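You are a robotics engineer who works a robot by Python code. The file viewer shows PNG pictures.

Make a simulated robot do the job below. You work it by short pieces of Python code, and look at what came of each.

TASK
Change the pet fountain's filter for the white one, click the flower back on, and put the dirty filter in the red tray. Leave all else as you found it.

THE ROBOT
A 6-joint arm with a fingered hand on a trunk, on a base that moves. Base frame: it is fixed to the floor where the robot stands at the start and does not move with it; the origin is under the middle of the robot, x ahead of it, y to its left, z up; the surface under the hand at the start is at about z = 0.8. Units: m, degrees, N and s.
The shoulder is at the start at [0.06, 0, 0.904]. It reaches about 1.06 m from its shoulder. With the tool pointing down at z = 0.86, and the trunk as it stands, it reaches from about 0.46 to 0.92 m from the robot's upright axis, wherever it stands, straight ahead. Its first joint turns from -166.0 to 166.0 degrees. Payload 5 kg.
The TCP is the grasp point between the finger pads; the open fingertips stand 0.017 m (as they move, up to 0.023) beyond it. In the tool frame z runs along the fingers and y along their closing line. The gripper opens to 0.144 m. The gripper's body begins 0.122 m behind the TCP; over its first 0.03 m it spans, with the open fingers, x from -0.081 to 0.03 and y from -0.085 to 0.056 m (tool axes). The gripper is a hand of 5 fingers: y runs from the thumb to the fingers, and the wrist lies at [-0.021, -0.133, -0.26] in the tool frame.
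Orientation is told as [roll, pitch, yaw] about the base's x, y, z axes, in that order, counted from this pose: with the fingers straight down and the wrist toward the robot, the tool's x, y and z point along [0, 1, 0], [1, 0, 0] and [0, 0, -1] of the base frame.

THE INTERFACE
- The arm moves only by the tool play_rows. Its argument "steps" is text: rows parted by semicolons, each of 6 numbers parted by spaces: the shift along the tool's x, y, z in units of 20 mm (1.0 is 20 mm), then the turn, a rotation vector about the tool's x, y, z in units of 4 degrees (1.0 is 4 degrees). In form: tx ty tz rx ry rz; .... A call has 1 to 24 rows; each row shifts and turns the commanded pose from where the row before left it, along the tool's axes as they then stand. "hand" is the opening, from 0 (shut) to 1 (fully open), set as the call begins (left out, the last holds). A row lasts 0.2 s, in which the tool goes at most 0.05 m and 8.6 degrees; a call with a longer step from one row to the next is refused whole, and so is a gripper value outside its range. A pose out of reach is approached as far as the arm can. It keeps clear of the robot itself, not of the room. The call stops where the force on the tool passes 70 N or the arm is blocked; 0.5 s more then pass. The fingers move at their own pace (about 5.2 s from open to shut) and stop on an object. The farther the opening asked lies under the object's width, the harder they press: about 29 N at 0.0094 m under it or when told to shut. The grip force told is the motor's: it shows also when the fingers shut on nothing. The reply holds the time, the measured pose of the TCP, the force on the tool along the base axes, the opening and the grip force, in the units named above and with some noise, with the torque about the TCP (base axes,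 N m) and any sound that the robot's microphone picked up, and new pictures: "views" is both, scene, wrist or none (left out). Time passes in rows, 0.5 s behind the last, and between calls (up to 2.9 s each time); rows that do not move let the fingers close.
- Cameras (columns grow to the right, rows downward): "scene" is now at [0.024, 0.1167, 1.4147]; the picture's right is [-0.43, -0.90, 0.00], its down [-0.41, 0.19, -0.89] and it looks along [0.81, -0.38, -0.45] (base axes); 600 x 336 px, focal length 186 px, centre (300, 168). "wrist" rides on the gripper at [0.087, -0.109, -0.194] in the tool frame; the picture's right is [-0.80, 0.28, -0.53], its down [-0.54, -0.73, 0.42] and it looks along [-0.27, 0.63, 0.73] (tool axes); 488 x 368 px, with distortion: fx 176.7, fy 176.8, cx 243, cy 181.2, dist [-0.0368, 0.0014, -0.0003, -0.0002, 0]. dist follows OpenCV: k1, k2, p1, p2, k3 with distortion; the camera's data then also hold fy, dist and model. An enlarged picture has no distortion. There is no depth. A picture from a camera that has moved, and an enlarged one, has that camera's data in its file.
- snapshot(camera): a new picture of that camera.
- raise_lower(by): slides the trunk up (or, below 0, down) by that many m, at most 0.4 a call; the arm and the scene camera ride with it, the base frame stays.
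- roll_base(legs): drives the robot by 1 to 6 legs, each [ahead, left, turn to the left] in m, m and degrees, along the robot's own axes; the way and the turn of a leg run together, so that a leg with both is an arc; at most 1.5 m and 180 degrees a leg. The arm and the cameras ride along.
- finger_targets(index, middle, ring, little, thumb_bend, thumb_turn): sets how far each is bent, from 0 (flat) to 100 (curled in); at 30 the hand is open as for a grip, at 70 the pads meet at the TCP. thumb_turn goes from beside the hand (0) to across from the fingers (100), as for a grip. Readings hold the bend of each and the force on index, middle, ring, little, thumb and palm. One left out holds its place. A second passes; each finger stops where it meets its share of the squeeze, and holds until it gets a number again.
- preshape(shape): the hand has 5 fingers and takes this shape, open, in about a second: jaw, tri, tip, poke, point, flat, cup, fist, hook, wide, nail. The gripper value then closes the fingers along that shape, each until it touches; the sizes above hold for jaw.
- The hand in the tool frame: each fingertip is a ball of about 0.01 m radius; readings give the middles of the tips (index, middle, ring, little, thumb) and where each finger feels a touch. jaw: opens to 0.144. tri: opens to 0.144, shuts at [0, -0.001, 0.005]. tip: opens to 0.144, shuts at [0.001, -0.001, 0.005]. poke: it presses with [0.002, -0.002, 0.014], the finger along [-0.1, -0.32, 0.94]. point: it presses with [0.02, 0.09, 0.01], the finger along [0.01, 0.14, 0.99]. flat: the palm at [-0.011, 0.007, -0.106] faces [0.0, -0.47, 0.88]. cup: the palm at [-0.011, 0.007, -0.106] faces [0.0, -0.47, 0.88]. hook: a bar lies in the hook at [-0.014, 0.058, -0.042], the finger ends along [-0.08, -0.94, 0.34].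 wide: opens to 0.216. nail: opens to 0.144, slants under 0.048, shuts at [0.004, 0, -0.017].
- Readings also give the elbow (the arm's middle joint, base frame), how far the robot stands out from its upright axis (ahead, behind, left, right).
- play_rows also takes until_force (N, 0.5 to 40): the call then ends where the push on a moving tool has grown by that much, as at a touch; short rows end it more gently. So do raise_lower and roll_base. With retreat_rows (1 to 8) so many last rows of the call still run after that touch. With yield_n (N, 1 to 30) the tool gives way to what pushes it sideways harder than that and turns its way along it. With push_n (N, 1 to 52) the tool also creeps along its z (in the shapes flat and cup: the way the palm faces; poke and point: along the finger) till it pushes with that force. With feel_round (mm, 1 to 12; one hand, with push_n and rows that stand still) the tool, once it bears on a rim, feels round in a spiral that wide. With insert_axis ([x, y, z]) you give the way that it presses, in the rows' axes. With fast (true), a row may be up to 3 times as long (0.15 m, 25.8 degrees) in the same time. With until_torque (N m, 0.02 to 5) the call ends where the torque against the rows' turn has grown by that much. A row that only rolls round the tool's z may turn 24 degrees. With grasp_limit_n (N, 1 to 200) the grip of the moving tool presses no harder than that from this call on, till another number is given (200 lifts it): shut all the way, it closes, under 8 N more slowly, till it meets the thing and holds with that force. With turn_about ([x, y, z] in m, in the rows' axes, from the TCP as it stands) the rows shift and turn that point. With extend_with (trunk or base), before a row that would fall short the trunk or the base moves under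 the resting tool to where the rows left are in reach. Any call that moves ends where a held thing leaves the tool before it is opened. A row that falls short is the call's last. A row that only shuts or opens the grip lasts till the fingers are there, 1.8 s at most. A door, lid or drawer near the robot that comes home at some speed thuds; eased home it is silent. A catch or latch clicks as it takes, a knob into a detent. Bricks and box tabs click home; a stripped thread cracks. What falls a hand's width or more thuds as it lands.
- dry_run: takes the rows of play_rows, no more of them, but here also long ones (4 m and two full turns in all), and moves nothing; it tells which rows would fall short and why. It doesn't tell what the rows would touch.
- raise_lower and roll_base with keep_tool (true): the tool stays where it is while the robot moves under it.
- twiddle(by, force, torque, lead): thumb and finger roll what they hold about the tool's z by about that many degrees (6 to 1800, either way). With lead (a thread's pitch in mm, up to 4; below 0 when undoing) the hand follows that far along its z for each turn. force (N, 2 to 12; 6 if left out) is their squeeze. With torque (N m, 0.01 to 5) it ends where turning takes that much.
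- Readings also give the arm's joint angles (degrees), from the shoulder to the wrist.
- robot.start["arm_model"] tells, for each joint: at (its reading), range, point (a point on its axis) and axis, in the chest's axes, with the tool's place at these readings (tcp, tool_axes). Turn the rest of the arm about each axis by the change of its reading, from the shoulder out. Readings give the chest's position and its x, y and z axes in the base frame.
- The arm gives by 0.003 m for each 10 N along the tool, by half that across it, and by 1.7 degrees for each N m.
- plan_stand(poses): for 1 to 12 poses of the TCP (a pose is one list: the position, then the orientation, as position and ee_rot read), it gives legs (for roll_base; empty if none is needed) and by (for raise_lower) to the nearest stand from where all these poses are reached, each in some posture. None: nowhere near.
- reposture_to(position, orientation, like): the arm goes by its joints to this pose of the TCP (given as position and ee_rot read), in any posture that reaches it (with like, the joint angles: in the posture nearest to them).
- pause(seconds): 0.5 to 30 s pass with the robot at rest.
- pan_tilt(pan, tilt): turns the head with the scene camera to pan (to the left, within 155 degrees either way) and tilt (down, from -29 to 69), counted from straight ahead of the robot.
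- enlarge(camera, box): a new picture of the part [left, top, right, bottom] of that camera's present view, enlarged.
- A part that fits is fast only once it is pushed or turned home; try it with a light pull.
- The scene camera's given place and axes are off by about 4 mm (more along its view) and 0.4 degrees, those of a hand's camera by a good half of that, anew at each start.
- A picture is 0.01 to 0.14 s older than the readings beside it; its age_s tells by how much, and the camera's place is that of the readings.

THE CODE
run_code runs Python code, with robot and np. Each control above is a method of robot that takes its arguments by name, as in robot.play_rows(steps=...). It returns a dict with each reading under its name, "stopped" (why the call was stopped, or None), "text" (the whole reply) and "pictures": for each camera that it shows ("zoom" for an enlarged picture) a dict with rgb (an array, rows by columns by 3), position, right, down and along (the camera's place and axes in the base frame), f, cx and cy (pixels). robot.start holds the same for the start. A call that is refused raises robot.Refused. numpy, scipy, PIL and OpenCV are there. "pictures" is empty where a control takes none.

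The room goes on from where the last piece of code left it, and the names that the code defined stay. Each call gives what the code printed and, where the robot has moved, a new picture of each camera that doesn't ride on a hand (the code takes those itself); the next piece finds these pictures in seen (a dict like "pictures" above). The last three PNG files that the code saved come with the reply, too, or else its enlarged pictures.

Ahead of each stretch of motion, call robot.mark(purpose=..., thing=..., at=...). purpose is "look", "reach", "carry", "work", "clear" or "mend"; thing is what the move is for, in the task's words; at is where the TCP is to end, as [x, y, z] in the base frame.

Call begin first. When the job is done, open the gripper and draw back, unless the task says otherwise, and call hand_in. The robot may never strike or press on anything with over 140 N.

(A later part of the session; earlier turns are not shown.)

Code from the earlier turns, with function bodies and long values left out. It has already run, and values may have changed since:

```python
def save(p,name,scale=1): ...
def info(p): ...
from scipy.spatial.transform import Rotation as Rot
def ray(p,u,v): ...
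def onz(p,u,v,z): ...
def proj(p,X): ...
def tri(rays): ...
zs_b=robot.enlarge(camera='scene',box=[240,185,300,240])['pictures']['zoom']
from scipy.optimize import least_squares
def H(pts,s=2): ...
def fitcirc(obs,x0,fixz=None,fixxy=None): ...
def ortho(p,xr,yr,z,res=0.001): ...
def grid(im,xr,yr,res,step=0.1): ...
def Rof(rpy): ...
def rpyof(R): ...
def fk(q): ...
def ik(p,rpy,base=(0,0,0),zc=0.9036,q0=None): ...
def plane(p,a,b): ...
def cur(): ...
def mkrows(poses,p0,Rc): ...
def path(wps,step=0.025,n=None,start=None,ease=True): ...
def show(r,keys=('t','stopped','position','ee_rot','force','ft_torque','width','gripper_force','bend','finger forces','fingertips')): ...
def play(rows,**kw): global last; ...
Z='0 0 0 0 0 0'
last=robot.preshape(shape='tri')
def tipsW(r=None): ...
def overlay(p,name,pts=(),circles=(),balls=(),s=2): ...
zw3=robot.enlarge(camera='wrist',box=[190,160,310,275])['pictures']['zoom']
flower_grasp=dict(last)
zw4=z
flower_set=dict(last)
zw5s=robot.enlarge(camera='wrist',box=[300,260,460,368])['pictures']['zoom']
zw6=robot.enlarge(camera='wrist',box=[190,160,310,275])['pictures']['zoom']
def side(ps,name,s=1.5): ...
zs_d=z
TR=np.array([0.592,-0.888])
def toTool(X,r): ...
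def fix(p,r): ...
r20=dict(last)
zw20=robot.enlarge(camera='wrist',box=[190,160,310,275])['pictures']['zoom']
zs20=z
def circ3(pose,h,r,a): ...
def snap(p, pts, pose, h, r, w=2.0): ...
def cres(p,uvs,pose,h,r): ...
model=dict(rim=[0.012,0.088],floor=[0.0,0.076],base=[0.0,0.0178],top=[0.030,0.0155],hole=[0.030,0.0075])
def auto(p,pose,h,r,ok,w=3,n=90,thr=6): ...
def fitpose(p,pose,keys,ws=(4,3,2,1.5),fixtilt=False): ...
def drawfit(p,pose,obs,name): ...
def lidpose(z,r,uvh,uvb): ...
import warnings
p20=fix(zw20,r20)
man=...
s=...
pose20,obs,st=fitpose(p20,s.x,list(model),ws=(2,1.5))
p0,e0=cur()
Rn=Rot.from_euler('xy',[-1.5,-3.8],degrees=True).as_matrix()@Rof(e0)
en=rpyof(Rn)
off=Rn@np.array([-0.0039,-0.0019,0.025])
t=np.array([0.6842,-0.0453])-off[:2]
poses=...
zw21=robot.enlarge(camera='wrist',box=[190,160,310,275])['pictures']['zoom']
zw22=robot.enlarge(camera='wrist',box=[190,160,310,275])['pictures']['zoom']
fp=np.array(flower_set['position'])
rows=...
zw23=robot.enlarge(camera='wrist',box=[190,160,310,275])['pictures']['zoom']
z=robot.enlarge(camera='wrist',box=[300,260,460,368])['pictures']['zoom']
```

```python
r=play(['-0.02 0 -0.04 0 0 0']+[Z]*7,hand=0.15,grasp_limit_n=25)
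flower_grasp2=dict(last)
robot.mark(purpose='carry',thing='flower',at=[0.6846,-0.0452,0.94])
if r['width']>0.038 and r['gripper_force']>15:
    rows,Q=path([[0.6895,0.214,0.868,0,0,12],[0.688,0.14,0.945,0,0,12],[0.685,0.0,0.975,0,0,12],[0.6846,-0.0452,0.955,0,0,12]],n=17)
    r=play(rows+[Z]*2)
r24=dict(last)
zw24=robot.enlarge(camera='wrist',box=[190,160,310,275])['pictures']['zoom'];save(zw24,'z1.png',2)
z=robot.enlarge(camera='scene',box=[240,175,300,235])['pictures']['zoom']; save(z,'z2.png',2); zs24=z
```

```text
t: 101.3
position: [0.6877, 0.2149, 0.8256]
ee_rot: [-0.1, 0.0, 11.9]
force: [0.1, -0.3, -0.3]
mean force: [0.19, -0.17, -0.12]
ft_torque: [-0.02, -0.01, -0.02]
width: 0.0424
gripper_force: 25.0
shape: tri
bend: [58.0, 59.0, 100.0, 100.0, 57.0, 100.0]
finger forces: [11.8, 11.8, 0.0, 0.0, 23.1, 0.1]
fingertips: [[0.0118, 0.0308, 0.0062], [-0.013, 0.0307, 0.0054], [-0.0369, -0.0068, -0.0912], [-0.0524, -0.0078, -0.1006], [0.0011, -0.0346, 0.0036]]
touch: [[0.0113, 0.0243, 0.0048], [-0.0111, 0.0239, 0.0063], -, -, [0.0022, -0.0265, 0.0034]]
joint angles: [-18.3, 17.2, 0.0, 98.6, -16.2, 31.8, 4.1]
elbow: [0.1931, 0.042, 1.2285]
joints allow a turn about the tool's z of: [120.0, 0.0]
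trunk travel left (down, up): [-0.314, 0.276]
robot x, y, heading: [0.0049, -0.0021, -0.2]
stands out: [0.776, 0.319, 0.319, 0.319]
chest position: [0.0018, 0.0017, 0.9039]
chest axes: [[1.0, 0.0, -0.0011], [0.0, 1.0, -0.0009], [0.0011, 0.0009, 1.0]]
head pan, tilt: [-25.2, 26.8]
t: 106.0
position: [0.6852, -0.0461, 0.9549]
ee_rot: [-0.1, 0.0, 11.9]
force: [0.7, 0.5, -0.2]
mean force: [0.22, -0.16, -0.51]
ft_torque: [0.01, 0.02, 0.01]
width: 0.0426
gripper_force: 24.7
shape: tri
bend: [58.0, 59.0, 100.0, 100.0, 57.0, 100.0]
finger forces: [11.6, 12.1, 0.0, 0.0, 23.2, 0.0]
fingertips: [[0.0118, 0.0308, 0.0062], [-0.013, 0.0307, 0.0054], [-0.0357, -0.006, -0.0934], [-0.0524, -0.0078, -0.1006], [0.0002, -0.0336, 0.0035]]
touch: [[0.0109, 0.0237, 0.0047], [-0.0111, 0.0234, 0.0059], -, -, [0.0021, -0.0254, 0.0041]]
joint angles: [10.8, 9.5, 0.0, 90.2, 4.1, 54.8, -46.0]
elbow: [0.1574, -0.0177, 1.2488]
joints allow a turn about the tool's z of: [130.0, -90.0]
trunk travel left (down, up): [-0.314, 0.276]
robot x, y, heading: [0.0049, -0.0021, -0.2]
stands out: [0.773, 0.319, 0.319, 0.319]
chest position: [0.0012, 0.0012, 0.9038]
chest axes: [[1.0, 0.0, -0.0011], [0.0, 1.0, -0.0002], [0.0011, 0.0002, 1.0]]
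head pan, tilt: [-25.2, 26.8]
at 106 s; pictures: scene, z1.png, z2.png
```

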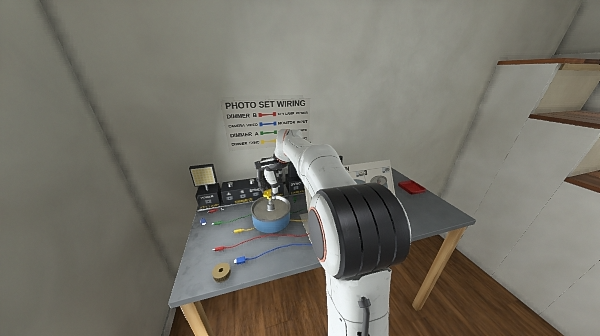

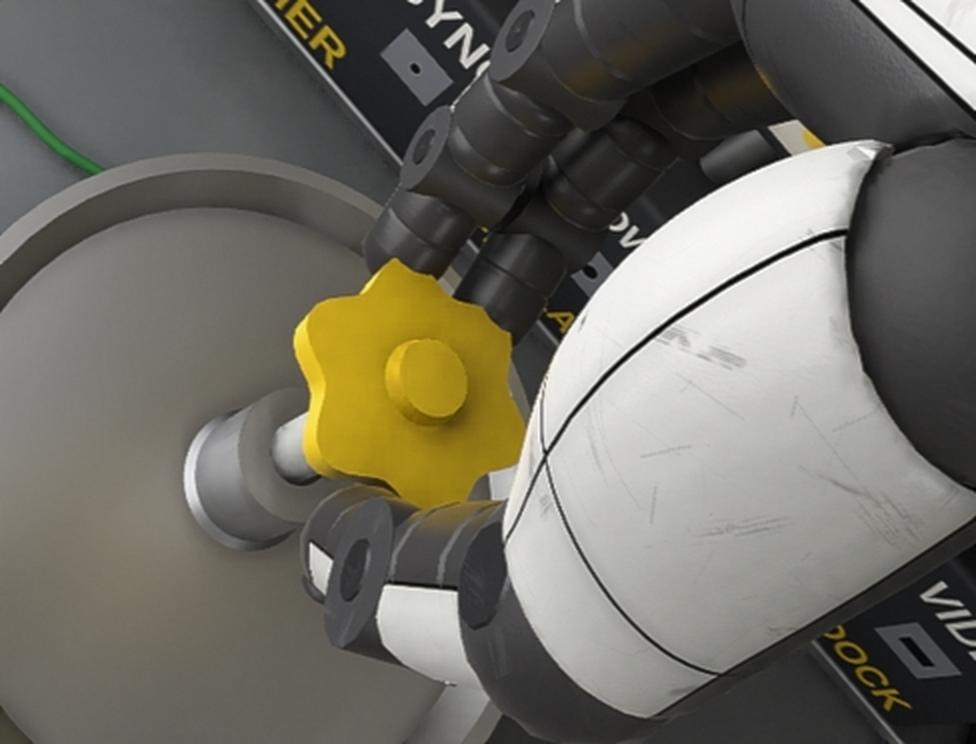

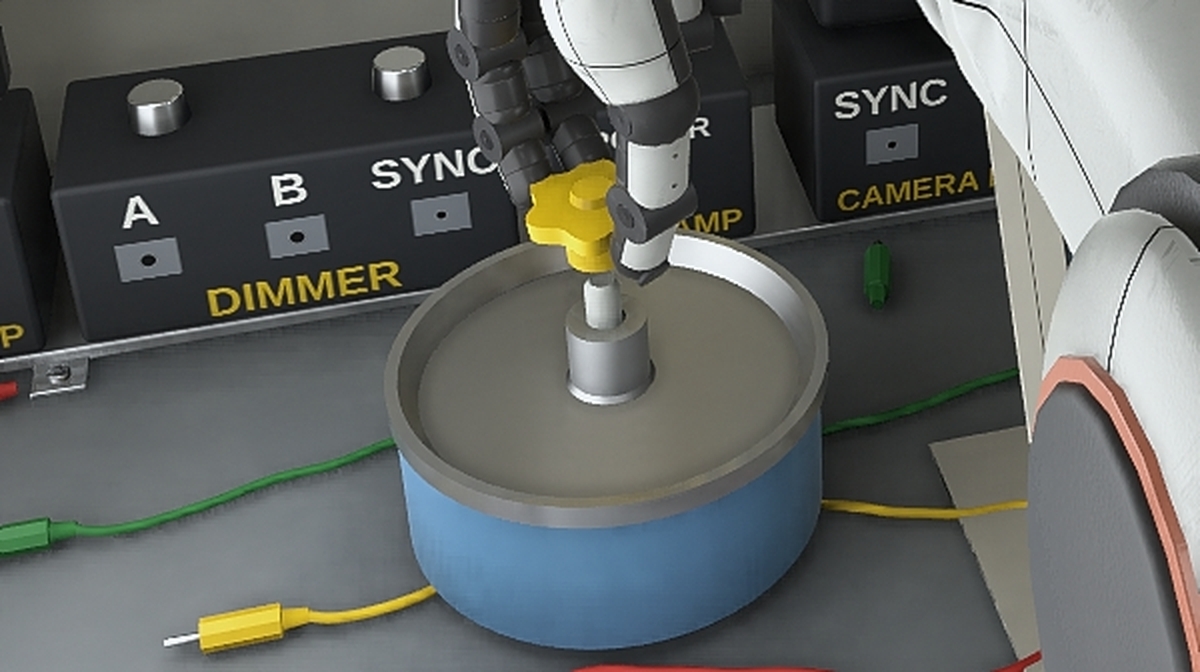

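```python
p24=fix(zw24,r24);p3=fix(zw3,flower_grasp);r4=dict(position=[0.6846,-0.0453,0.9446],ee_rot=[-0.1,0.4,12.0]);p4=fix(zw4,r4)
b3=onz(p3,*H([(441,376)])[0],0.934);print('seated button',b3,toTool(b3,flower_grasp))
b4=onz(p4,*H([(441,377)])[0],0.948);print('lifted button',b4,toTool(b4,r4))
b=onz(p24,*H([(433,378)])[0],r24['position'][2]+0.0035);print('now',b,toTool(b,r24))
zz=fix(robot.enlarge(camera='wrist',box=[195,195,265,250])['pictures']['zoom'],r24)
S=(0.6844,-0.0452)
overlay(zz,'z1.png',circles=[(*S,0.901,0.0066),(*S,0.901,0.0152),(*S,0.871,0.0178),(b[0],b[1],b[2],0.008),(b[0],b[1],b[2]-0.005,0.028)])
overlay(p4,'z2.png',circles=[(*S,0.901,0.0066),(*S,0.901,0.0152),(*S,0.871,0.0178),(b4[0],b4[1],b4[2],0.008),(b4[0],b4[1],b4[2]-0.005,0.028)])
```

```text
seated button [ 0.6848 -0.047   0.934 ] [-0.0015  0.001  -0.0035]
lifted button [ 0.6858 -0.0467  0.948 ] [-0.0016  0.0008 -0.0034]
now [ 0.6848 -0.0461  0.9584] [ 0.0001 -0.0004 -0.0035]
at 106 s; pictures: z1.png, z2.png
```

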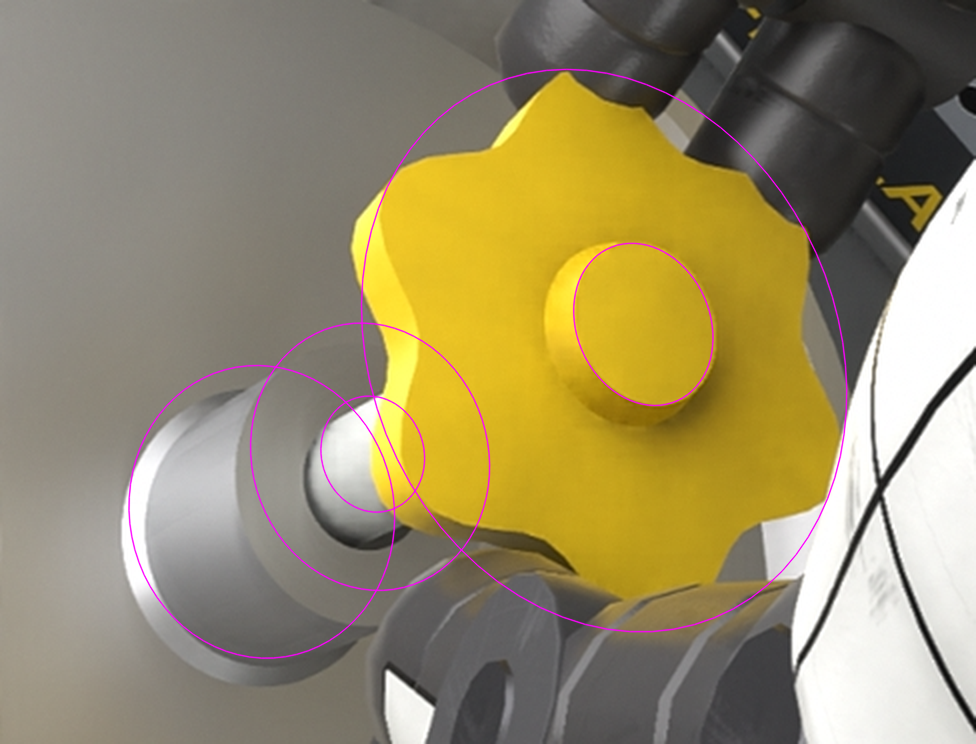

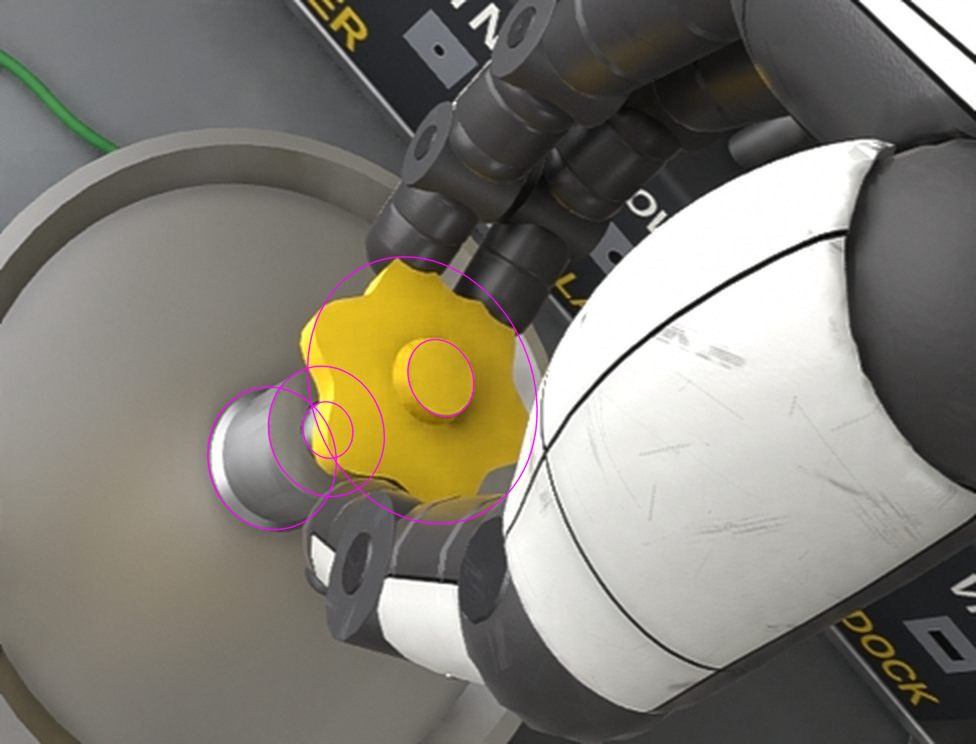

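```python
st_now=onz(zz,*H([(362,478)])[0],0.901);print(st_now,'collar',onz(zz,*H([(365,483)])[0],0.901),onz(zz,*H([(256,538)])[0],0.871))
print('shift',st_now[:2]+np.array([0.0014,-0.0015])-b[:2])
# background check: SYNC socket in three pictures
for p,uv in [(p3,(459,31)),(p4,(440,50)),(p24,(416,68))]:
    o,d=ray(p,*H([uv])[0]);print(o+d*(0.872-o[0])/d[0])
for p,uv in [(p3,(30,60)),(p4,(30,79)),(p24,(30,115))]: pass
for p in (zw3,zw4,zw24): print(p['position'],p['along'])
for p in (p3,p4,p24): print(p['position'],p['along'])
zs=robot.enlarge(camera='scene',box=[258,186,284,210])['pictures']['zoom']
sc=np.array([0.6843,-0.0472])
overlay(zs,'z1.png',circles=[(*sc,0.9205,0.0048),(*sc,0.9025,0.0066),(*sc,0.931,0.0115),(*sc,0.9605,0.008)])
```

```text
[ 0.6812 -0.0458  0.901 ] collar [ 0.681  -0.0464  0.901 ] [ 0.6807 -0.0464  0.871 ]
shift [-0.0022 -0.0012]
[ 0.872  -0.0162  0.8299]
[ 0.872  -0.0168  0.8308]
[ 0.872  -0.0166  0.8274]
[0.5609 0.0174 1.1258] [ 0.6654 -0.1285 -0.7354]
[0.5617 0.0168 1.1405] [ 0.6644 -0.1305 -0.736 ]
[0.5614 0.0164 1.1496] [ 0.6691 -0.1304 -0.7317]
[0.5605 0.0163 1.1255] [ 0.664  -0.1291 -0.7365]
[0.5615 0.0177 1.1393] [ 0.6643 -0.1327 -0.7356]
[0.5609 0.0168 1.1488] [ 0.6691 -0.1329 -0.7312]
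at 106 s; pictures: z1.png
```

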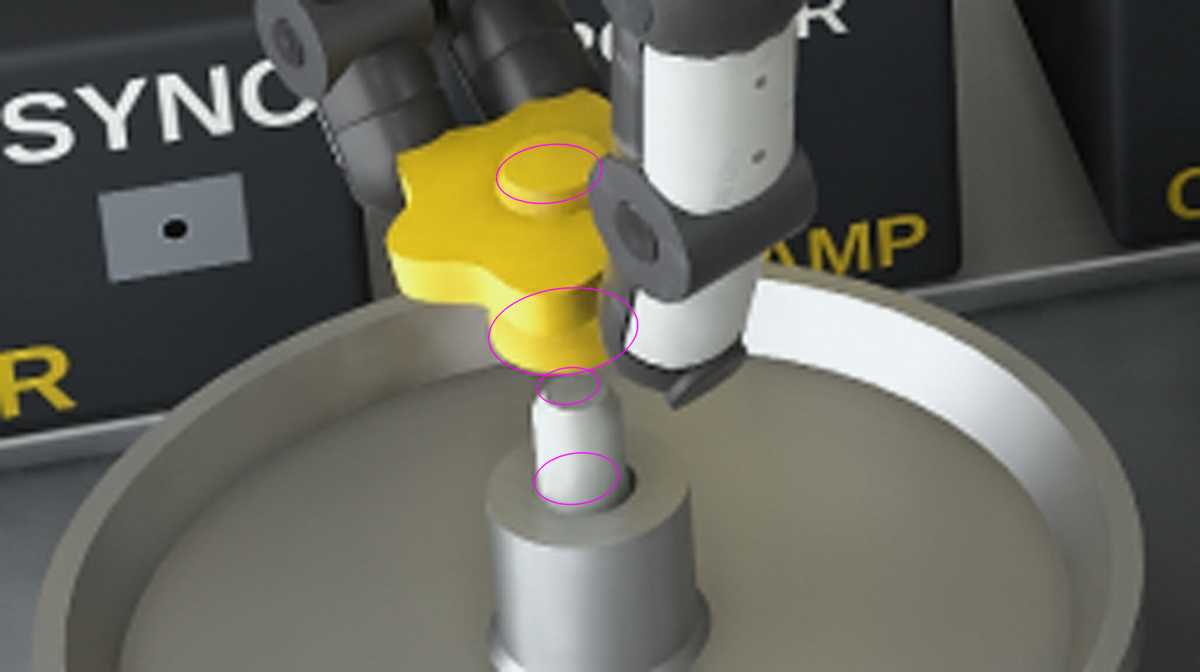

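```python
p0,e0=cur();t=p0[:2]+np.array([-0.0017,-0.001])
poses=[(np.r_[t,z],Rof(e0)) for z in [0.952,0.949,0.9465,0.944,0.942,0.940,0.938,0.936,0.934,0.932,0.930]]
r=play(mkrows(poses,p0,Rof(e0)),until_force=5)
zw25=robot.enlarge(camera='wrist',box=[190,160,310,275])['pictures']['zoom'];save(zw25,'z1.png',2)
zs=robot.enlarge(camera='scene',box=[258,186,284,210])['pictures']['zoom'];save(zs,'z2.png',2)
```

```text
t: 108.5
position: [0.6853, -0.0455, 0.9305]
ee_rot: [0.0, -0.1, 11.9]
force: [1.3, -0.3, 1.3]
ft_torque: [0.01, -0.04, 0.0]
width: 0.0425
gripper_force: 24.7
shape: tri
bend: [58.0, 59.0, 100.0, 100.0, 57.0, 100.0]
finger forces: [11.8, 12.7, 0.0, 0.0, 23.0, 0.0]
fingertips: [[0.0118, 0.0308, 0.0062], [-0.013, 0.0307, 0.0054], [-0.0357, -0.006, -0.0934], [-0.0524, -0.0078, -0.1006], [-0.0001, -0.0329, 0.004]]
touch: [[0.0099, 0.0242, 0.004], [-0.0117, 0.0229, 0.0066], -, -, [0.001, -0.0259, 0.0045]]
joint angles: [10.8, 9.6, 0.0, 93.5, 6.5, 50.9, -46.6]
elbow: [0.1565, -0.0184, 1.2451]
joints allow a turn about the tool's z of: [140.0, -90.0]
trunk travel left (down, up): [-0.314, 0.276]
robot x, y, heading: [0.0049, -0.0021, -0.2]
stands out: [0.772, 0.319, 0.319, 0.319]
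chest position: [0.0012, 0.0011, 0.9039]
chest axes: [[1.0, 0.0, -0.0011], [0.0, 1.0, -0.0002], [0.0011, 0.0002, 1.0]]
head pan, tilt: [-25.2, 26.8]
at 109 s; pictures: scene, z1.png, z2.png
```

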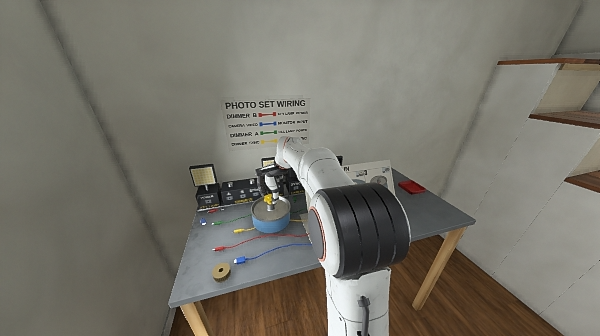

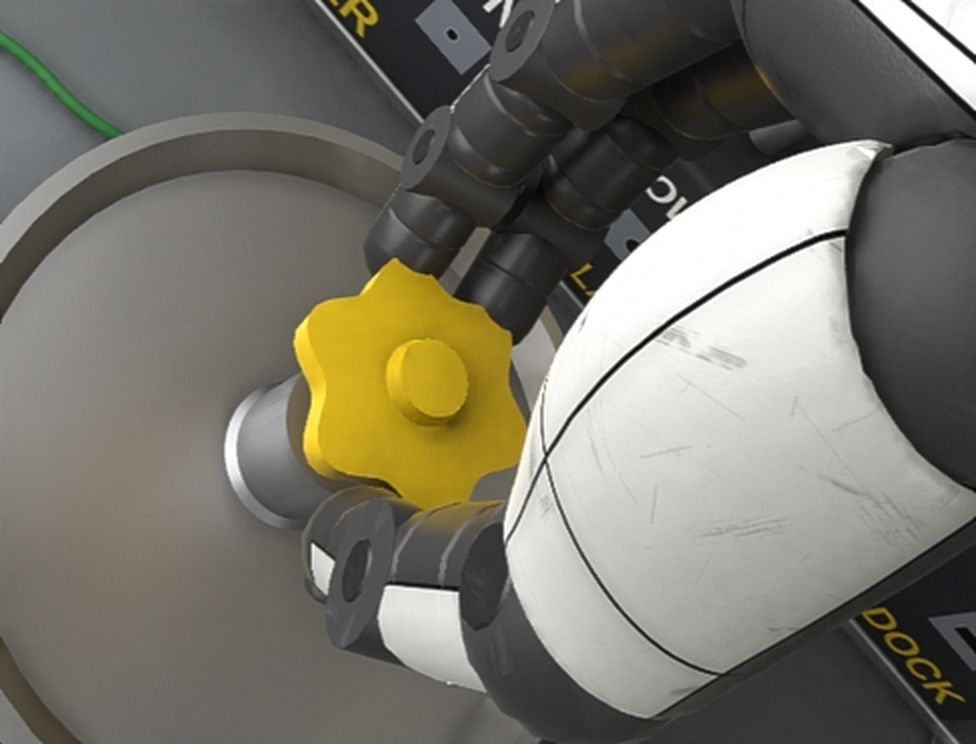

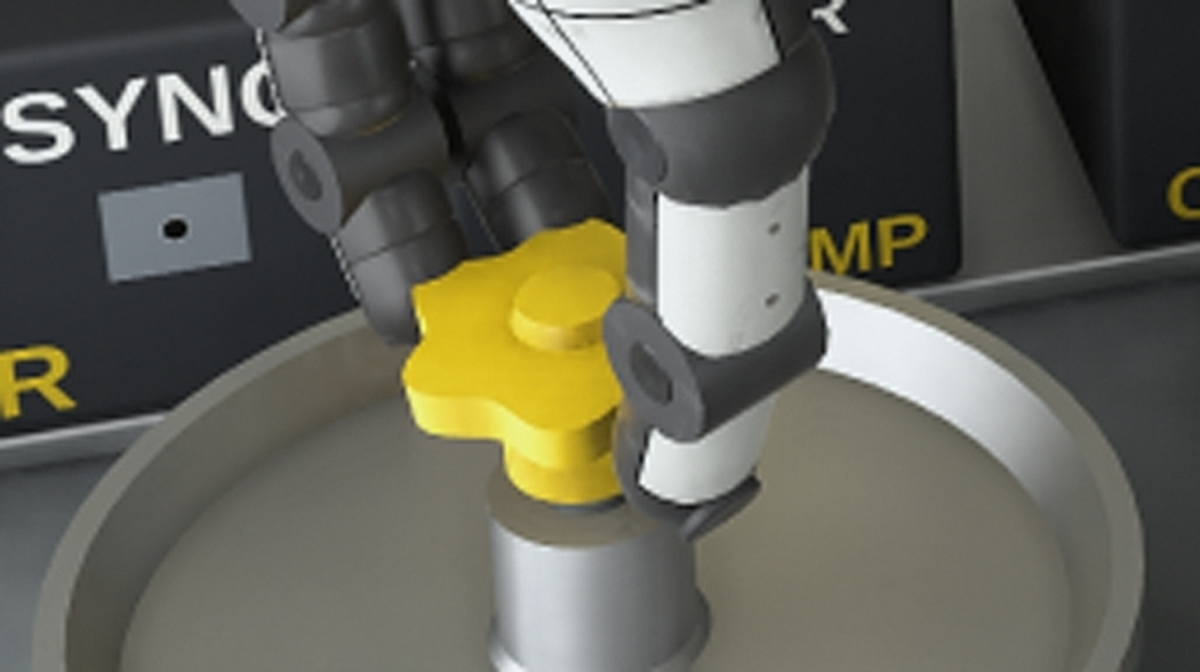

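```python
robot.mark(purpose='work',thing='flower',at=[0.6853,-0.0455,0.928])
r=play([Z]*7,push_n=18)
zw26=robot.enlarge(camera='wrist',box=[190,160,310,275])['pictures']['zoom'];side([zw3,zw26],'z1.png')
zs=robot.enlarge(camera='scene',box=[258,186,284,210])['pictures']['zoom'];save(zs,'z2.png',2)
```

```text
t: 110.1
position: [0.6852, -0.0464, 0.9292]
ee_rot: [-0.1, -0.5, 12.0]
force: [-0.4, 1.3, 17.1]
mean force: [0.79, 0.89, 14.26]
ft_torque: [-0.01, 0.07, 0.03]
width: 0.0426
gripper_force: 25.2
shape: tri
bend: [59.0, 59.0, 100.0, 100.0, 57.0, 100.0]
finger forces: [12.8, 13.0, 0.1, 0.1, 24.9, 0.0]
fingertips: [[0.0123, 0.0308, 0.005], [-0.0136, 0.0297, 0.0051], [-0.0357, -0.006, -0.0934], [-0.0524, -0.0078, -0.1006], [-0.0001, -0.0329, 0.004]]
touch: [[0.0099, 0.0243, 0.005], [-0.0112, 0.0225, 0.0045], -, -, [0.0013, -0.0254, 0.0036]]
joint angles: [10.9, 9.7, 0.0, 93.9, 7.1, 50.0, -46.8]
elbow: [0.1563, -0.0211, 1.2476]
joints allow a turn about the tool's z of: [140.0, -90.0]
trunk travel left (down, up): [-0.314, 0.276]
robot x, y, heading: [0.0049, -0.0021, -0.2]
stands out: [0.772, 0.319, 0.319, 0.319]
chest position: [0.0004, -0.0002, 0.9046]
chest axes: [[1.0, 0.0, -0.0001], [0.0, 1.0, -0.0003], [0.0001, 0.0003, 1.0]]
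head pan, tilt: [-25.2, 26.8]
heard: snap
at 110 s; pictures: scene, z1.png, z2.png
```

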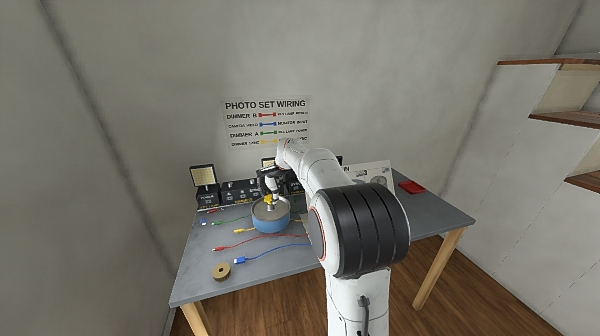

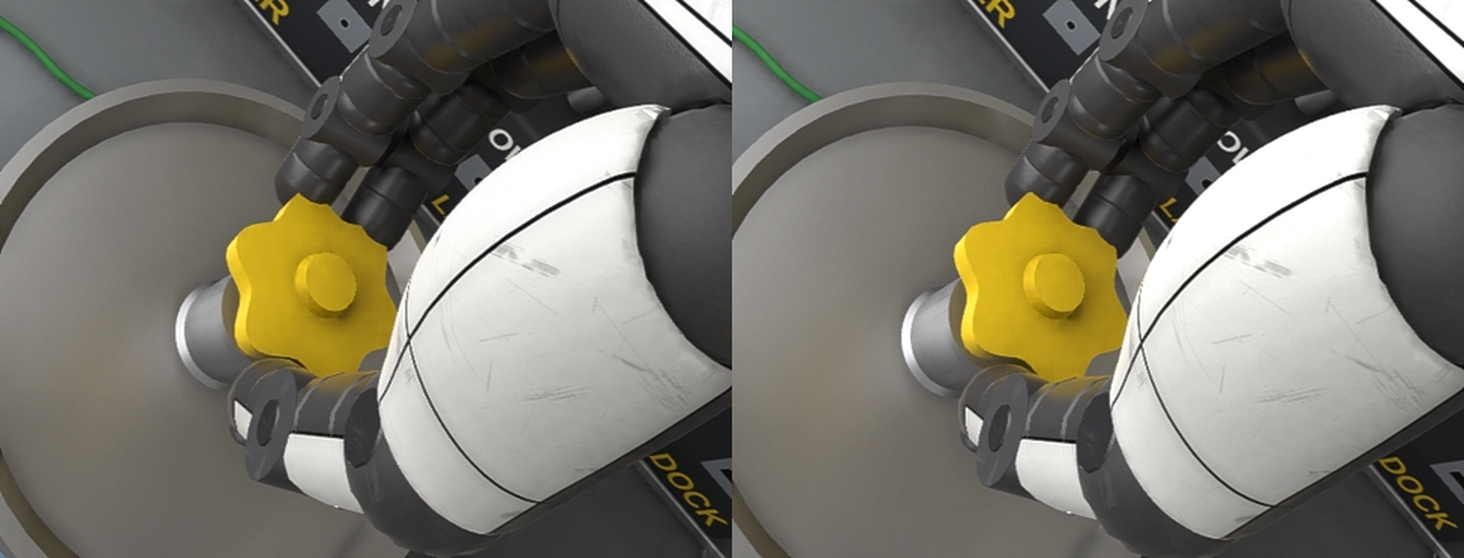

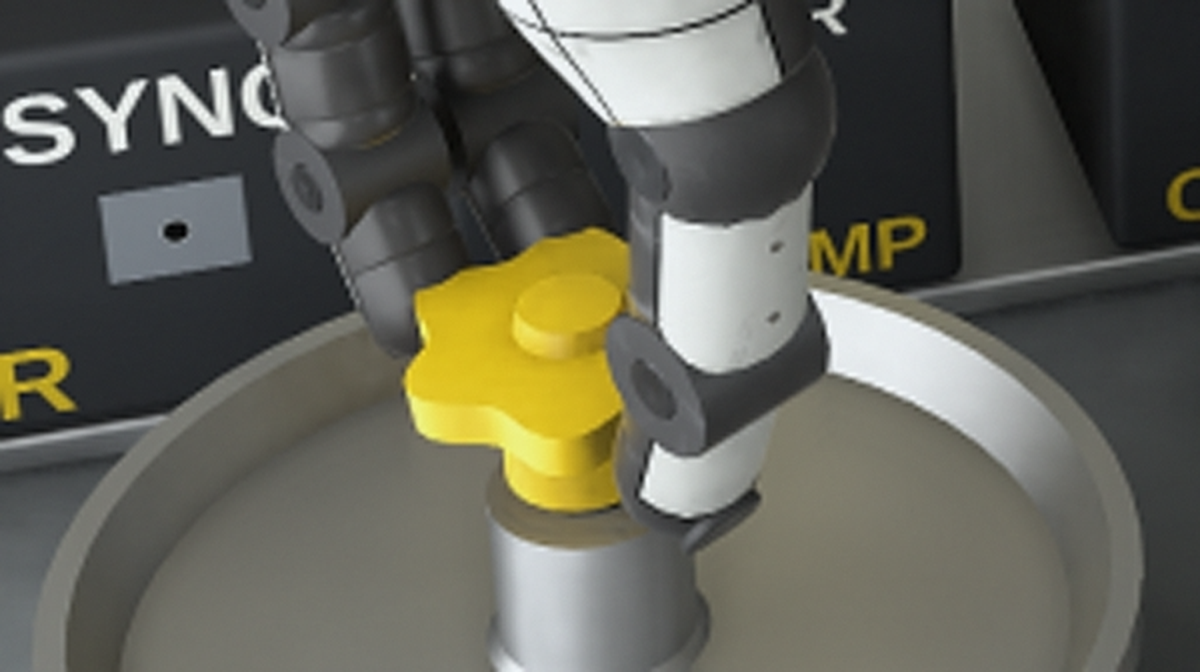

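```python
robot.mark(purpose='work',thing='flower',at=[0.6852,-0.0464,0.930])
def brief(r): print({k:r.get(k) for k in ('t','stopped','position','mean force','width')},[l for l in r['text'].split('\n') if 'heard' in l])
def playq(rows,**kw):
    global last
    last=robot.play_rows(steps='; '.join(rows),**kw); brief(last); return last
r=playq(['0 0 -0.125 0 0 0']*2+[Z]*3)
fz=r['mean force'][2];print(r['force'])
```

```text
{'t': 111.2, 'stopped': None, 'position': [0.6852, -0.0464, 0.9295], 'mean force': [0.64, 1.23, 10.42], 'width': 0.0426} []
[0.8, 1.3, 10.6]
at 111 s; pictures: scene
```

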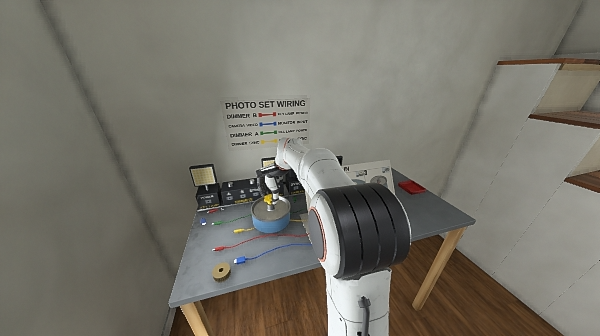

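```python
r=playq(['0 0 -0.125 0 0 0']*2+[Z]*3)
f2=r['mean force'][2];k=max(1.4,(fz-f2)/5)
d=min(5,(f2+2.5)/k);print(k,d)
if d>0.3:
    r=playq(['0 0 %.4f 0 0 0'%(-d/40)]*2+[Z]*3);print(r['force'])
```

```text
{'t': 112.3, 'stopped': None, 'position': [0.6865, -0.047, 0.9302], 'mean force': [1.69, 0.18, 2.26], 'width': 0.0421} []
1.6320000000000001 2.9166666666666665
{'t': 113.4, 'stopped': None, 'position': [0.6862, -0.047, 0.9305], 'mean force': [3.04, 0.8, -2.64], 'width': 0.0426} []
[3.3, 0.3, -3.2]
at 113 s; pictures: scene
```

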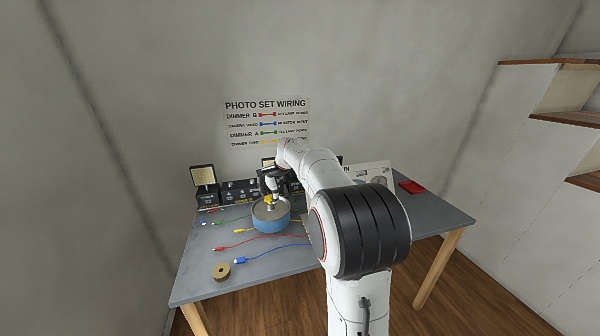

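```python
robot.mark(purpose='clear',thing='flower',at=[0.684,-0.044,0.965])
r=playq([Z]*3,hand=0.53)
dp=np.array([0.501,0.1867,0.8205])
robot.mark(purpose='reach',thing='dirty filter',at=dp.tolist())
rows,Q=path([[0.684,-0.044,0.964,0,0,12],[0.635,0.035,0.972,0,0,11],[0.53,0.16,0.905,0,0,10],[0.502,0.186,0.855,0,0,10],[*dp,0,0,10]],n=18)
r=play(rows)
zw27=robot.enlarge(camera='wrist',box=[190,160,310,275])['pictures']['zoom'];save(zw27,'z1.png',2)
z=robot.enlarge(camera='scene',box=[240,185,300,240])['pictures']['zoom']; side([zs_b,z],'z2.png',1.3)
```

```text
{'t': 115.8, 'stopped': None, 'position': [0.6836, -0.047, 0.9302], 'mean force': [0.84, 0.2, 0.32], 'width': 0.0754} []
t: 120.5
position: [0.5019, 0.1875, 0.8226]
ee_rot: [-0.1, 0.2, 10.1]
force: [0.4, -1.3, -0.6]
ft_torque: [0.01, 0.0, 0.01]
width: 0.0754
gripper_force: 0.1
shape: tri
bend: [49.0, 49.0, 95.0, 96.0, 49.0, 100.0]
finger forces: [0.0, 0.0, 0.1, 0.0, 0.0, 0.1]
fingertips: [[0.0123, 0.0483, 0.0062], [-0.0116, 0.0478, 0.0053], [-0.0351, -0.0107, -0.079], [-0.0522, -0.0122, -0.0877], [0.0003, -0.0492, 0.0045]]
joint angles: [-24.6, -10.7, 0.0, 131.4, -28.5, 28.9, 23.7]
elbow: [0.0355, -0.0092, 1.2585]
joints allow a turn about the tool's z of: [210.0, 0.0]
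trunk travel left (down, up): [-0.313, 0.277]
robot x, y, heading: [0.0049, -0.0021, -0.2]
stands out: [0.6, 0.319, 0.319, 0.319]
chest position: [0.0007, 0.0009, 0.9052]
chest axes: [[1.0, 0.0, -0.0004], [0.0, 1.0, -0.0007], [0.0004, 0.0007, 1.0]]
head pan, tilt: [-25.2, 26.8]
at 121 s; pictures: scene, z1.png, z2.png
```

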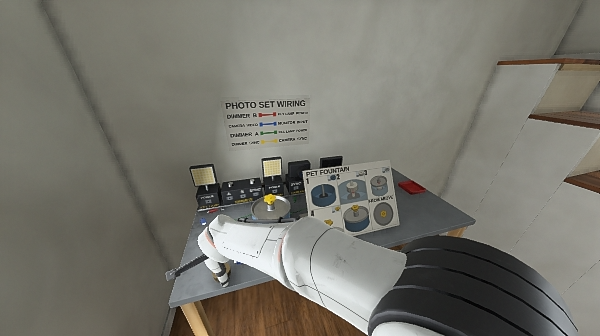

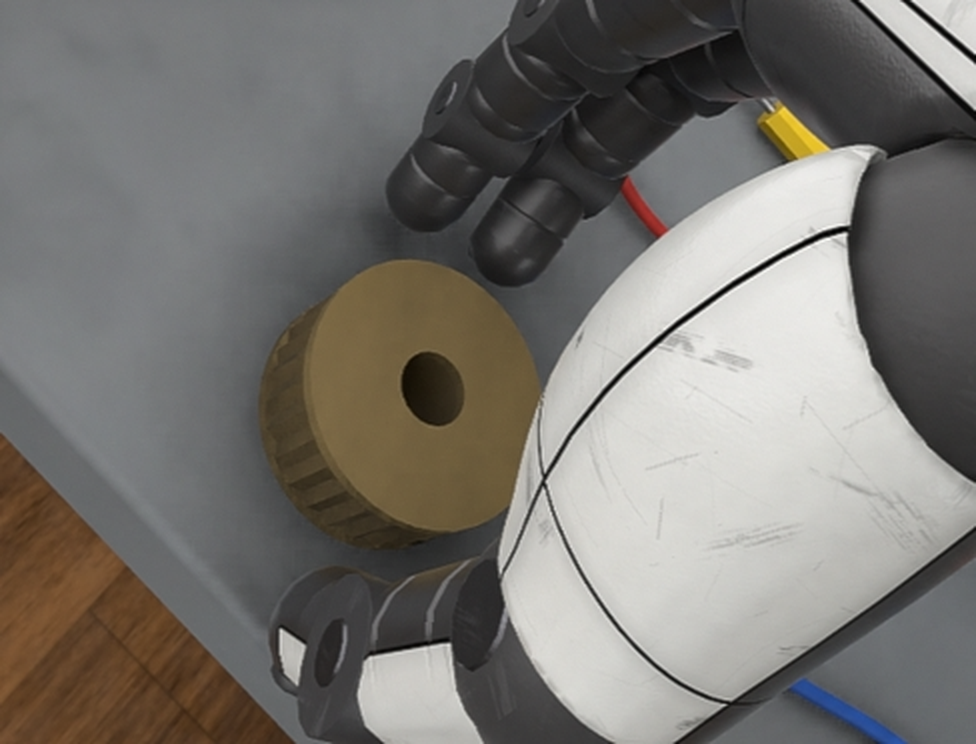

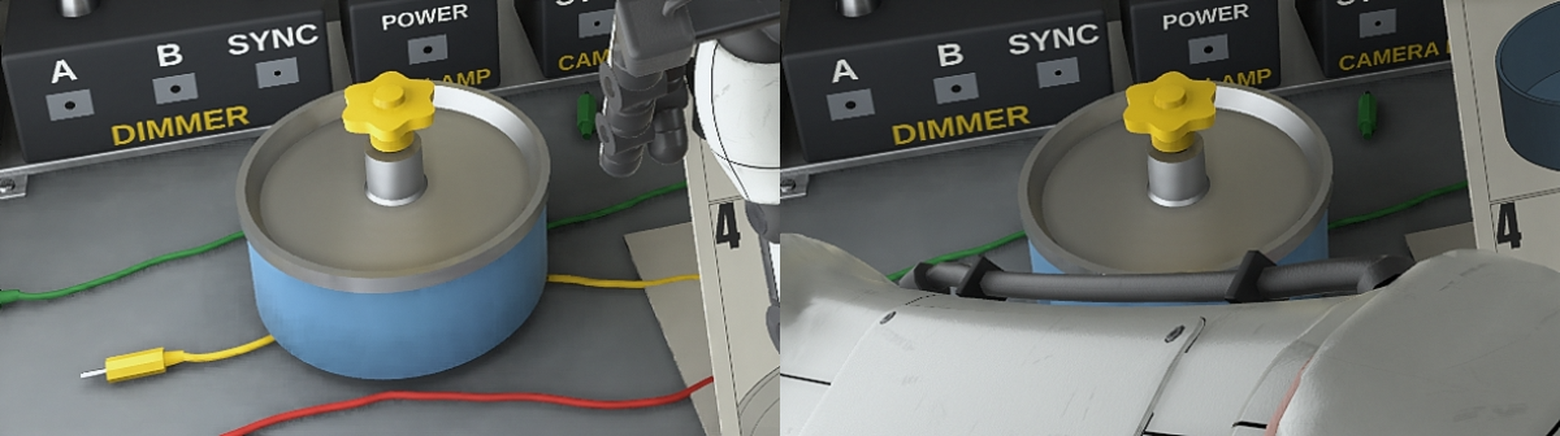

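```python
r=playq(['-0.03 -0.06 0.04 0 0 0']+[Z]*6,hand=0.2,grasp_limit_n=15);print(r['gripper_force'],r['finger forces'])
dirty_grasp2=dict(last)
robot.mark(purpose='carry',thing='dirty filter',at=[TR[0],TR[1],0.825])
rows,Q=path([[0.50,0.18,0.87,0,0,9],[0.475,0.02,0.985,0,0,-3],[0.41,-0.25,1.02,0,0,-25],[0.385,-0.48,1.02,0,0,-45]],n=24)
print(robot.dry_run(steps='; '.join(rows))['text'])
print(max(np.linalg.norm(np.diff(Q[:,:3],axis=0),axis=1)))
for P in [[0.592,-0.888,0.825,0,0,-54],[0.592,-0.888,0.92,0,0,-54],[0.385,-0.78,1.02,0,0,-45]]:
    q,e,pts=ik(P[:3],P[3:],(0,-0.3,0));print(np.round(q),e)
```

```text
{'t': 122.3, 'stopped': None, 'position': [0.5006, 0.1877, 0.8217], 'mean force': [0.08, 0.01, 0.01], 'width': 0.0454} []
14.9 [7.1, 7.4, 0.0, 0.0, 14.9, 0.0]
would fall short: row 10, 11, 12, 13, 14 (row 10: the arm would meet the robot's body; short by 0.038 m and 3.0 degrees; another posture of the arm reaches the last pose; with extend_with the robot looks for a place from which the rows are in reach)
fingertips at the last pose, as now bent (base frame): [[0.416, -0.495, 1.011], [0.4, -0.514, 1.011], [0.354, -0.501, 1.107], [0.342, -0.513, 1.115], [0.36, -0.457, 1.013]]
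0.042310035998723856
[ 48.  39.   0.  66. -17.  44.  -3.] 8.25592982010432e-12
[ 48.  37.   0.  55. -20.  59.  -9.] 6.5910310382422315e-09
[ 62.   1.   0.  92.  -4.  62. -38.] 1.574597718102447e-08
at 122 s; pictures: scene
```

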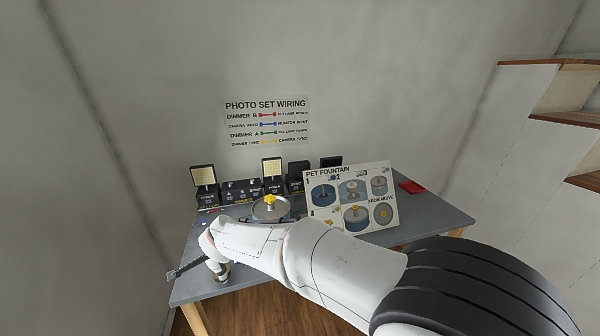

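```python
cb=np.array([[0.475,-0.152,0.8],[0.41,-0.58,0.8],[0.625,-0.177,1.062],[0.556,-0.6,1.062]])
uu,vv=np.meshgrid(np.linspace(0,1,40),np.linspace(0,1,30));uu=uu.ravel()[:,None];vv=vv.ravel()[:,None]
card=(cb[0]*(1-uu)+cb[1]*uu)*(1-vv)+(cb[2]*(1-uu)+cb[3]*uu)*vv
def gap(q):
    Lc=(card-q[:3])@Rof(q[3:]);lo=np.array([-0.085,-0.09,-0.19]);hi=np.array([0.036,0.09,0.025])
    return np.linalg.norm(np.maximum(0,np.maximum(lo-Lc,Lc-hi)),axis=1).min()
for wp in ([[0.508,0.178,0.87,0,0,9],[0.515,0.01,0.99,0,0,-8],[0.445,-0.24,1.07,0,0,-32],[0.39,-0.48,1.07,0,0,-48]],
           [[0.51,0.178,0.87,0,0,9],[0.535,0.01,1.02,0,0,-8],[0.47,-0.24,1.11,0,0,-32],[0.40,-0.48,1.09,0,0,-48]]):
    rows,Q=path(wp,n=24)
    print(robot.dry_run(steps='; '.join(rows))['text'][:200],max(np.linalg.norm(np.diff(Q[:,:3],axis=0),axis=1)),min(gap(q) for q in Q),min(gap(Q[-1]+[0,-d,0,0,0,0]) for d in np.linspace(0,0.3,16)))
```

```text
every row is in reach
fingertips at the last pose, as now bent (base frame): [[0.42, -0.497, 1.061], [0.403, -0.515, 1.061], [0.358, -0.499, 1.157], [0.345, -0.511, 1.165], [0.366, -0.456, 1.063]] 0.043581701127475204 0.01980097223791036 0.061096313425623563
every row is in reach
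fingertips at the last pose, as now bent (base frame): [[0.431, -0.497, 1.081], [0.413, -0.515, 1.081], [0.368, -0.5, 1.177], [0.356, -0.511, 1.185], [0.376, -0.456, 1.084]] 0.04543020520918169 0.017278394148484484 0.061946803189936395
at 122 s; pictures: scene
```

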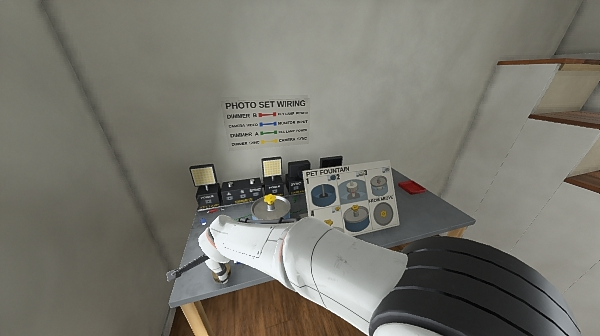

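```python
cands=[]
for x1,z1_,x2,z2_,yw1 in [(0.50,1.01,0.425,1.09,-5),(0.505,1.03,0.43,1.12,-5),(0.495,1.02,0.415,1.09,-8),(0.49,1.04,0.41,1.10,-8),(0.505,0.96,0.41,1.01,-5)]:
    wp=[[0.503,0.178,0.875,0,0,9],[x1,0.02,z1_,0,0,yw1],[x2,-0.24,z2_,0,0,-30],[0.385,-0.48,min(z2_,1.08),0,0,-48]]
    rows,Q=path(wp,n=24);t=robot.dry_run(steps='; '.join(rows))['text'].split('\n')[0][:120];cands.append(wp)
    print(t,max(np.linalg.norm(np.diff(Q[:,:3],axis=0),axis=1)),min(gap(q) for q in Q),min(gap(Q[-1]+[0,-d,0,0,0,0]) for d in np.linspace(0,0.3,16)))
```

```text
every row is in reach 0.04465559802502784 0.04215320893522561 0.07042537872981754
every row is in reach 0.046203687649339256 0.048073447208434886 0.07042537872981754
would fall short: row 15, 16, 17 (row 15: the arm would meet the robot's body; short by 0.039 m and 3.0 degrees; another 0.045068877302797225 0.05402519456969674 0.07042537872981751
would fall short: row 15, 16, 17, 18, 19, 20, 21, 22 (row 15: the arm would meet the robot's body; short by 0.043 m and  0.045942648073267034 0.06592737009026466 0.0704253787298175
would fall short: row 14, 15, 16, 17, 18, 19, 20, 21, 22, 23, 24 (row 14: the arm would meet the robot's body; short by  0.0430380917742699 0.015556313876537947 0.03750138410125097
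at 122 s; pictures: scene
```

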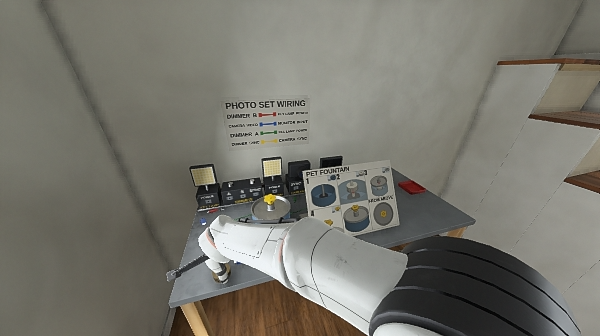

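```python
rows,Q=path(cands[1],n=24)
r=play(rows,views='wrist');w28=r['pictures']['wrist'];save(w28,'w.png',2)
```

```text
t: 128.1
position: [0.3858, -0.4839, 1.0784]
ee_rot: [0.1, 0.0, -47.9]
force: [-0.4, 0.2, 0.0]
ft_torque: [0.01, -0.02, 0.04]
width: 0.0457
gripper_force: 14.6
shape: tri
bend: [58.0, 58.0, 100.0, 100.0, 56.0, 100.0]
finger forces: [8.0, 6.4, 0.0, 0.0, 15.4, 0.0]
fingertips: [[0.0129, 0.0308, 0.0058], [-0.0129, 0.0315, 0.0048], [-0.0348, -0.0059, -0.093], [-0.0531, -0.0088, -0.1006], [-0.0002, -0.0367, 0.0041]]
touch: [[0.0091, 0.0242, 0.0062], [-0.0088, 0.0252, 0.0051], -, -, [0.0001, -0.0284, 0.0037]]
joint angles: [61.1, 1.8, 0.0, 82.2, -10.2, 70.5, -34.6]
elbow: [0.0805, -0.0445, 1.2615]
joints allow a turn about the tool's z of: [110.0, -80.0]
trunk travel left (down, up): [-0.313, 0.277]
robot x, y, heading: [0.0049, -0.0021, -0.2]
stands out: [0.452, 0.319, 0.319, 0.566]
chest position: [0.0001, -0.0014, 0.9038]
chest axes: [[1.0, 0.0, -0.0002], [0.0, 1.0, 0.0006], [0.0002, -0.0006, 1.0]]
head pan, tilt: [-25.2, 26.8]
at 128 s; pictures: scene, w.png
```

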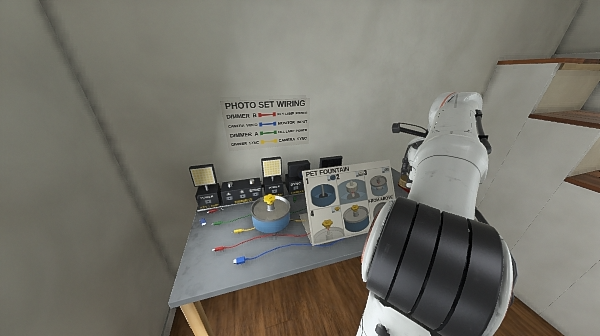

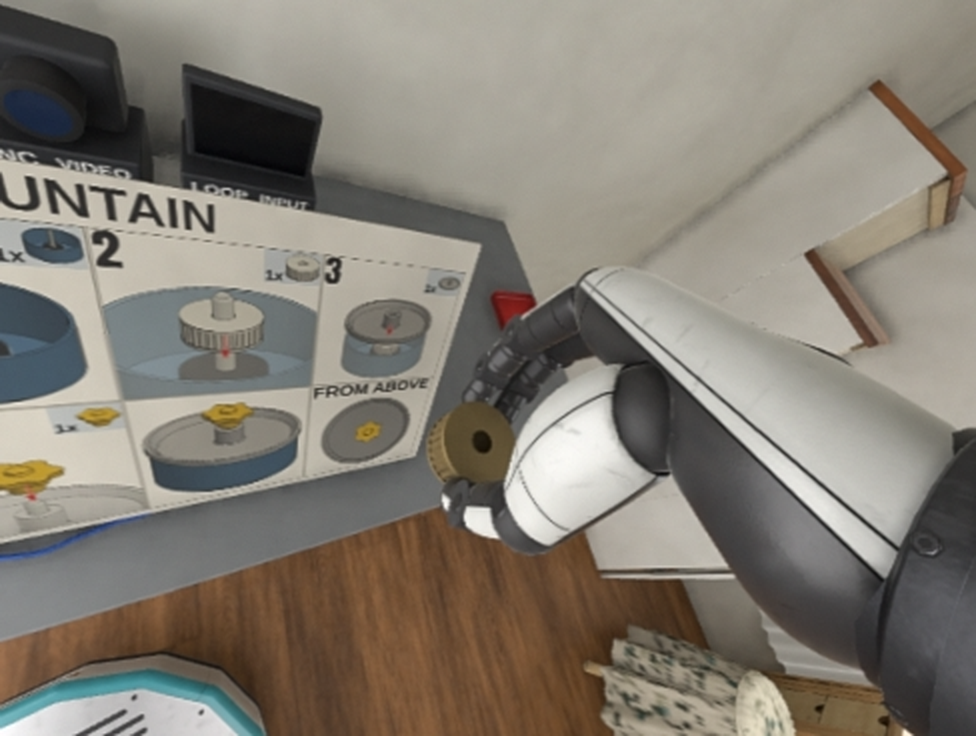

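```python
for uv in [(586,668),(600,735),(630,630),(600,572),(265,730),(430,735)]: print(uv,onz(w28,*H([uv])[0],0),onz(w28,*H([uv])[0],0.1))
for zt_ in (0.5,0.7,0.9): print(onz(w28,*H([(740,700)])[0],zt_),onz(w28,*H([(790,720)])[0],zt_))
z=robot.enlarge(camera='wrist',box=[260,270,440,368])['pictures']['zoom'];save(z,'z1.png',2)
```

```text
(586, 668) [-0.5343 -1.2775  0.    ] [-0.4627 -1.2042  0.1   ]
(600, 735) [-0.7344 -1.2132  0.    ] [-0.647  -1.1449  0.1   ]
(630, 630) [-0.5846 -1.5799  0.    ] [-0.509  -1.4827  0.1   ]
(600, 572) [-0.3147 -1.5622  0.    ] [-0.2603 -1.4665  0.1   ]
(265, 730) [-0.0216 -0.3053  0.    ] [ 0.0097 -0.3084  0.1   ]
(430, 735) [-0.3008 -0.6635  0.    ] [-0.2475 -0.6384  0.1   ]
[-0.6215 -1.3941  0.5   ] [-0.8454 -1.5946  0.5   ]
[-0.3629 -1.1223  0.7   ] [-0.5289 -1.2709  0.7   ]
[-0.1043 -0.8505  0.9   ] [-0.2123 -0.9472  0.9   ]
at 128 s; pictures: z1.png
```

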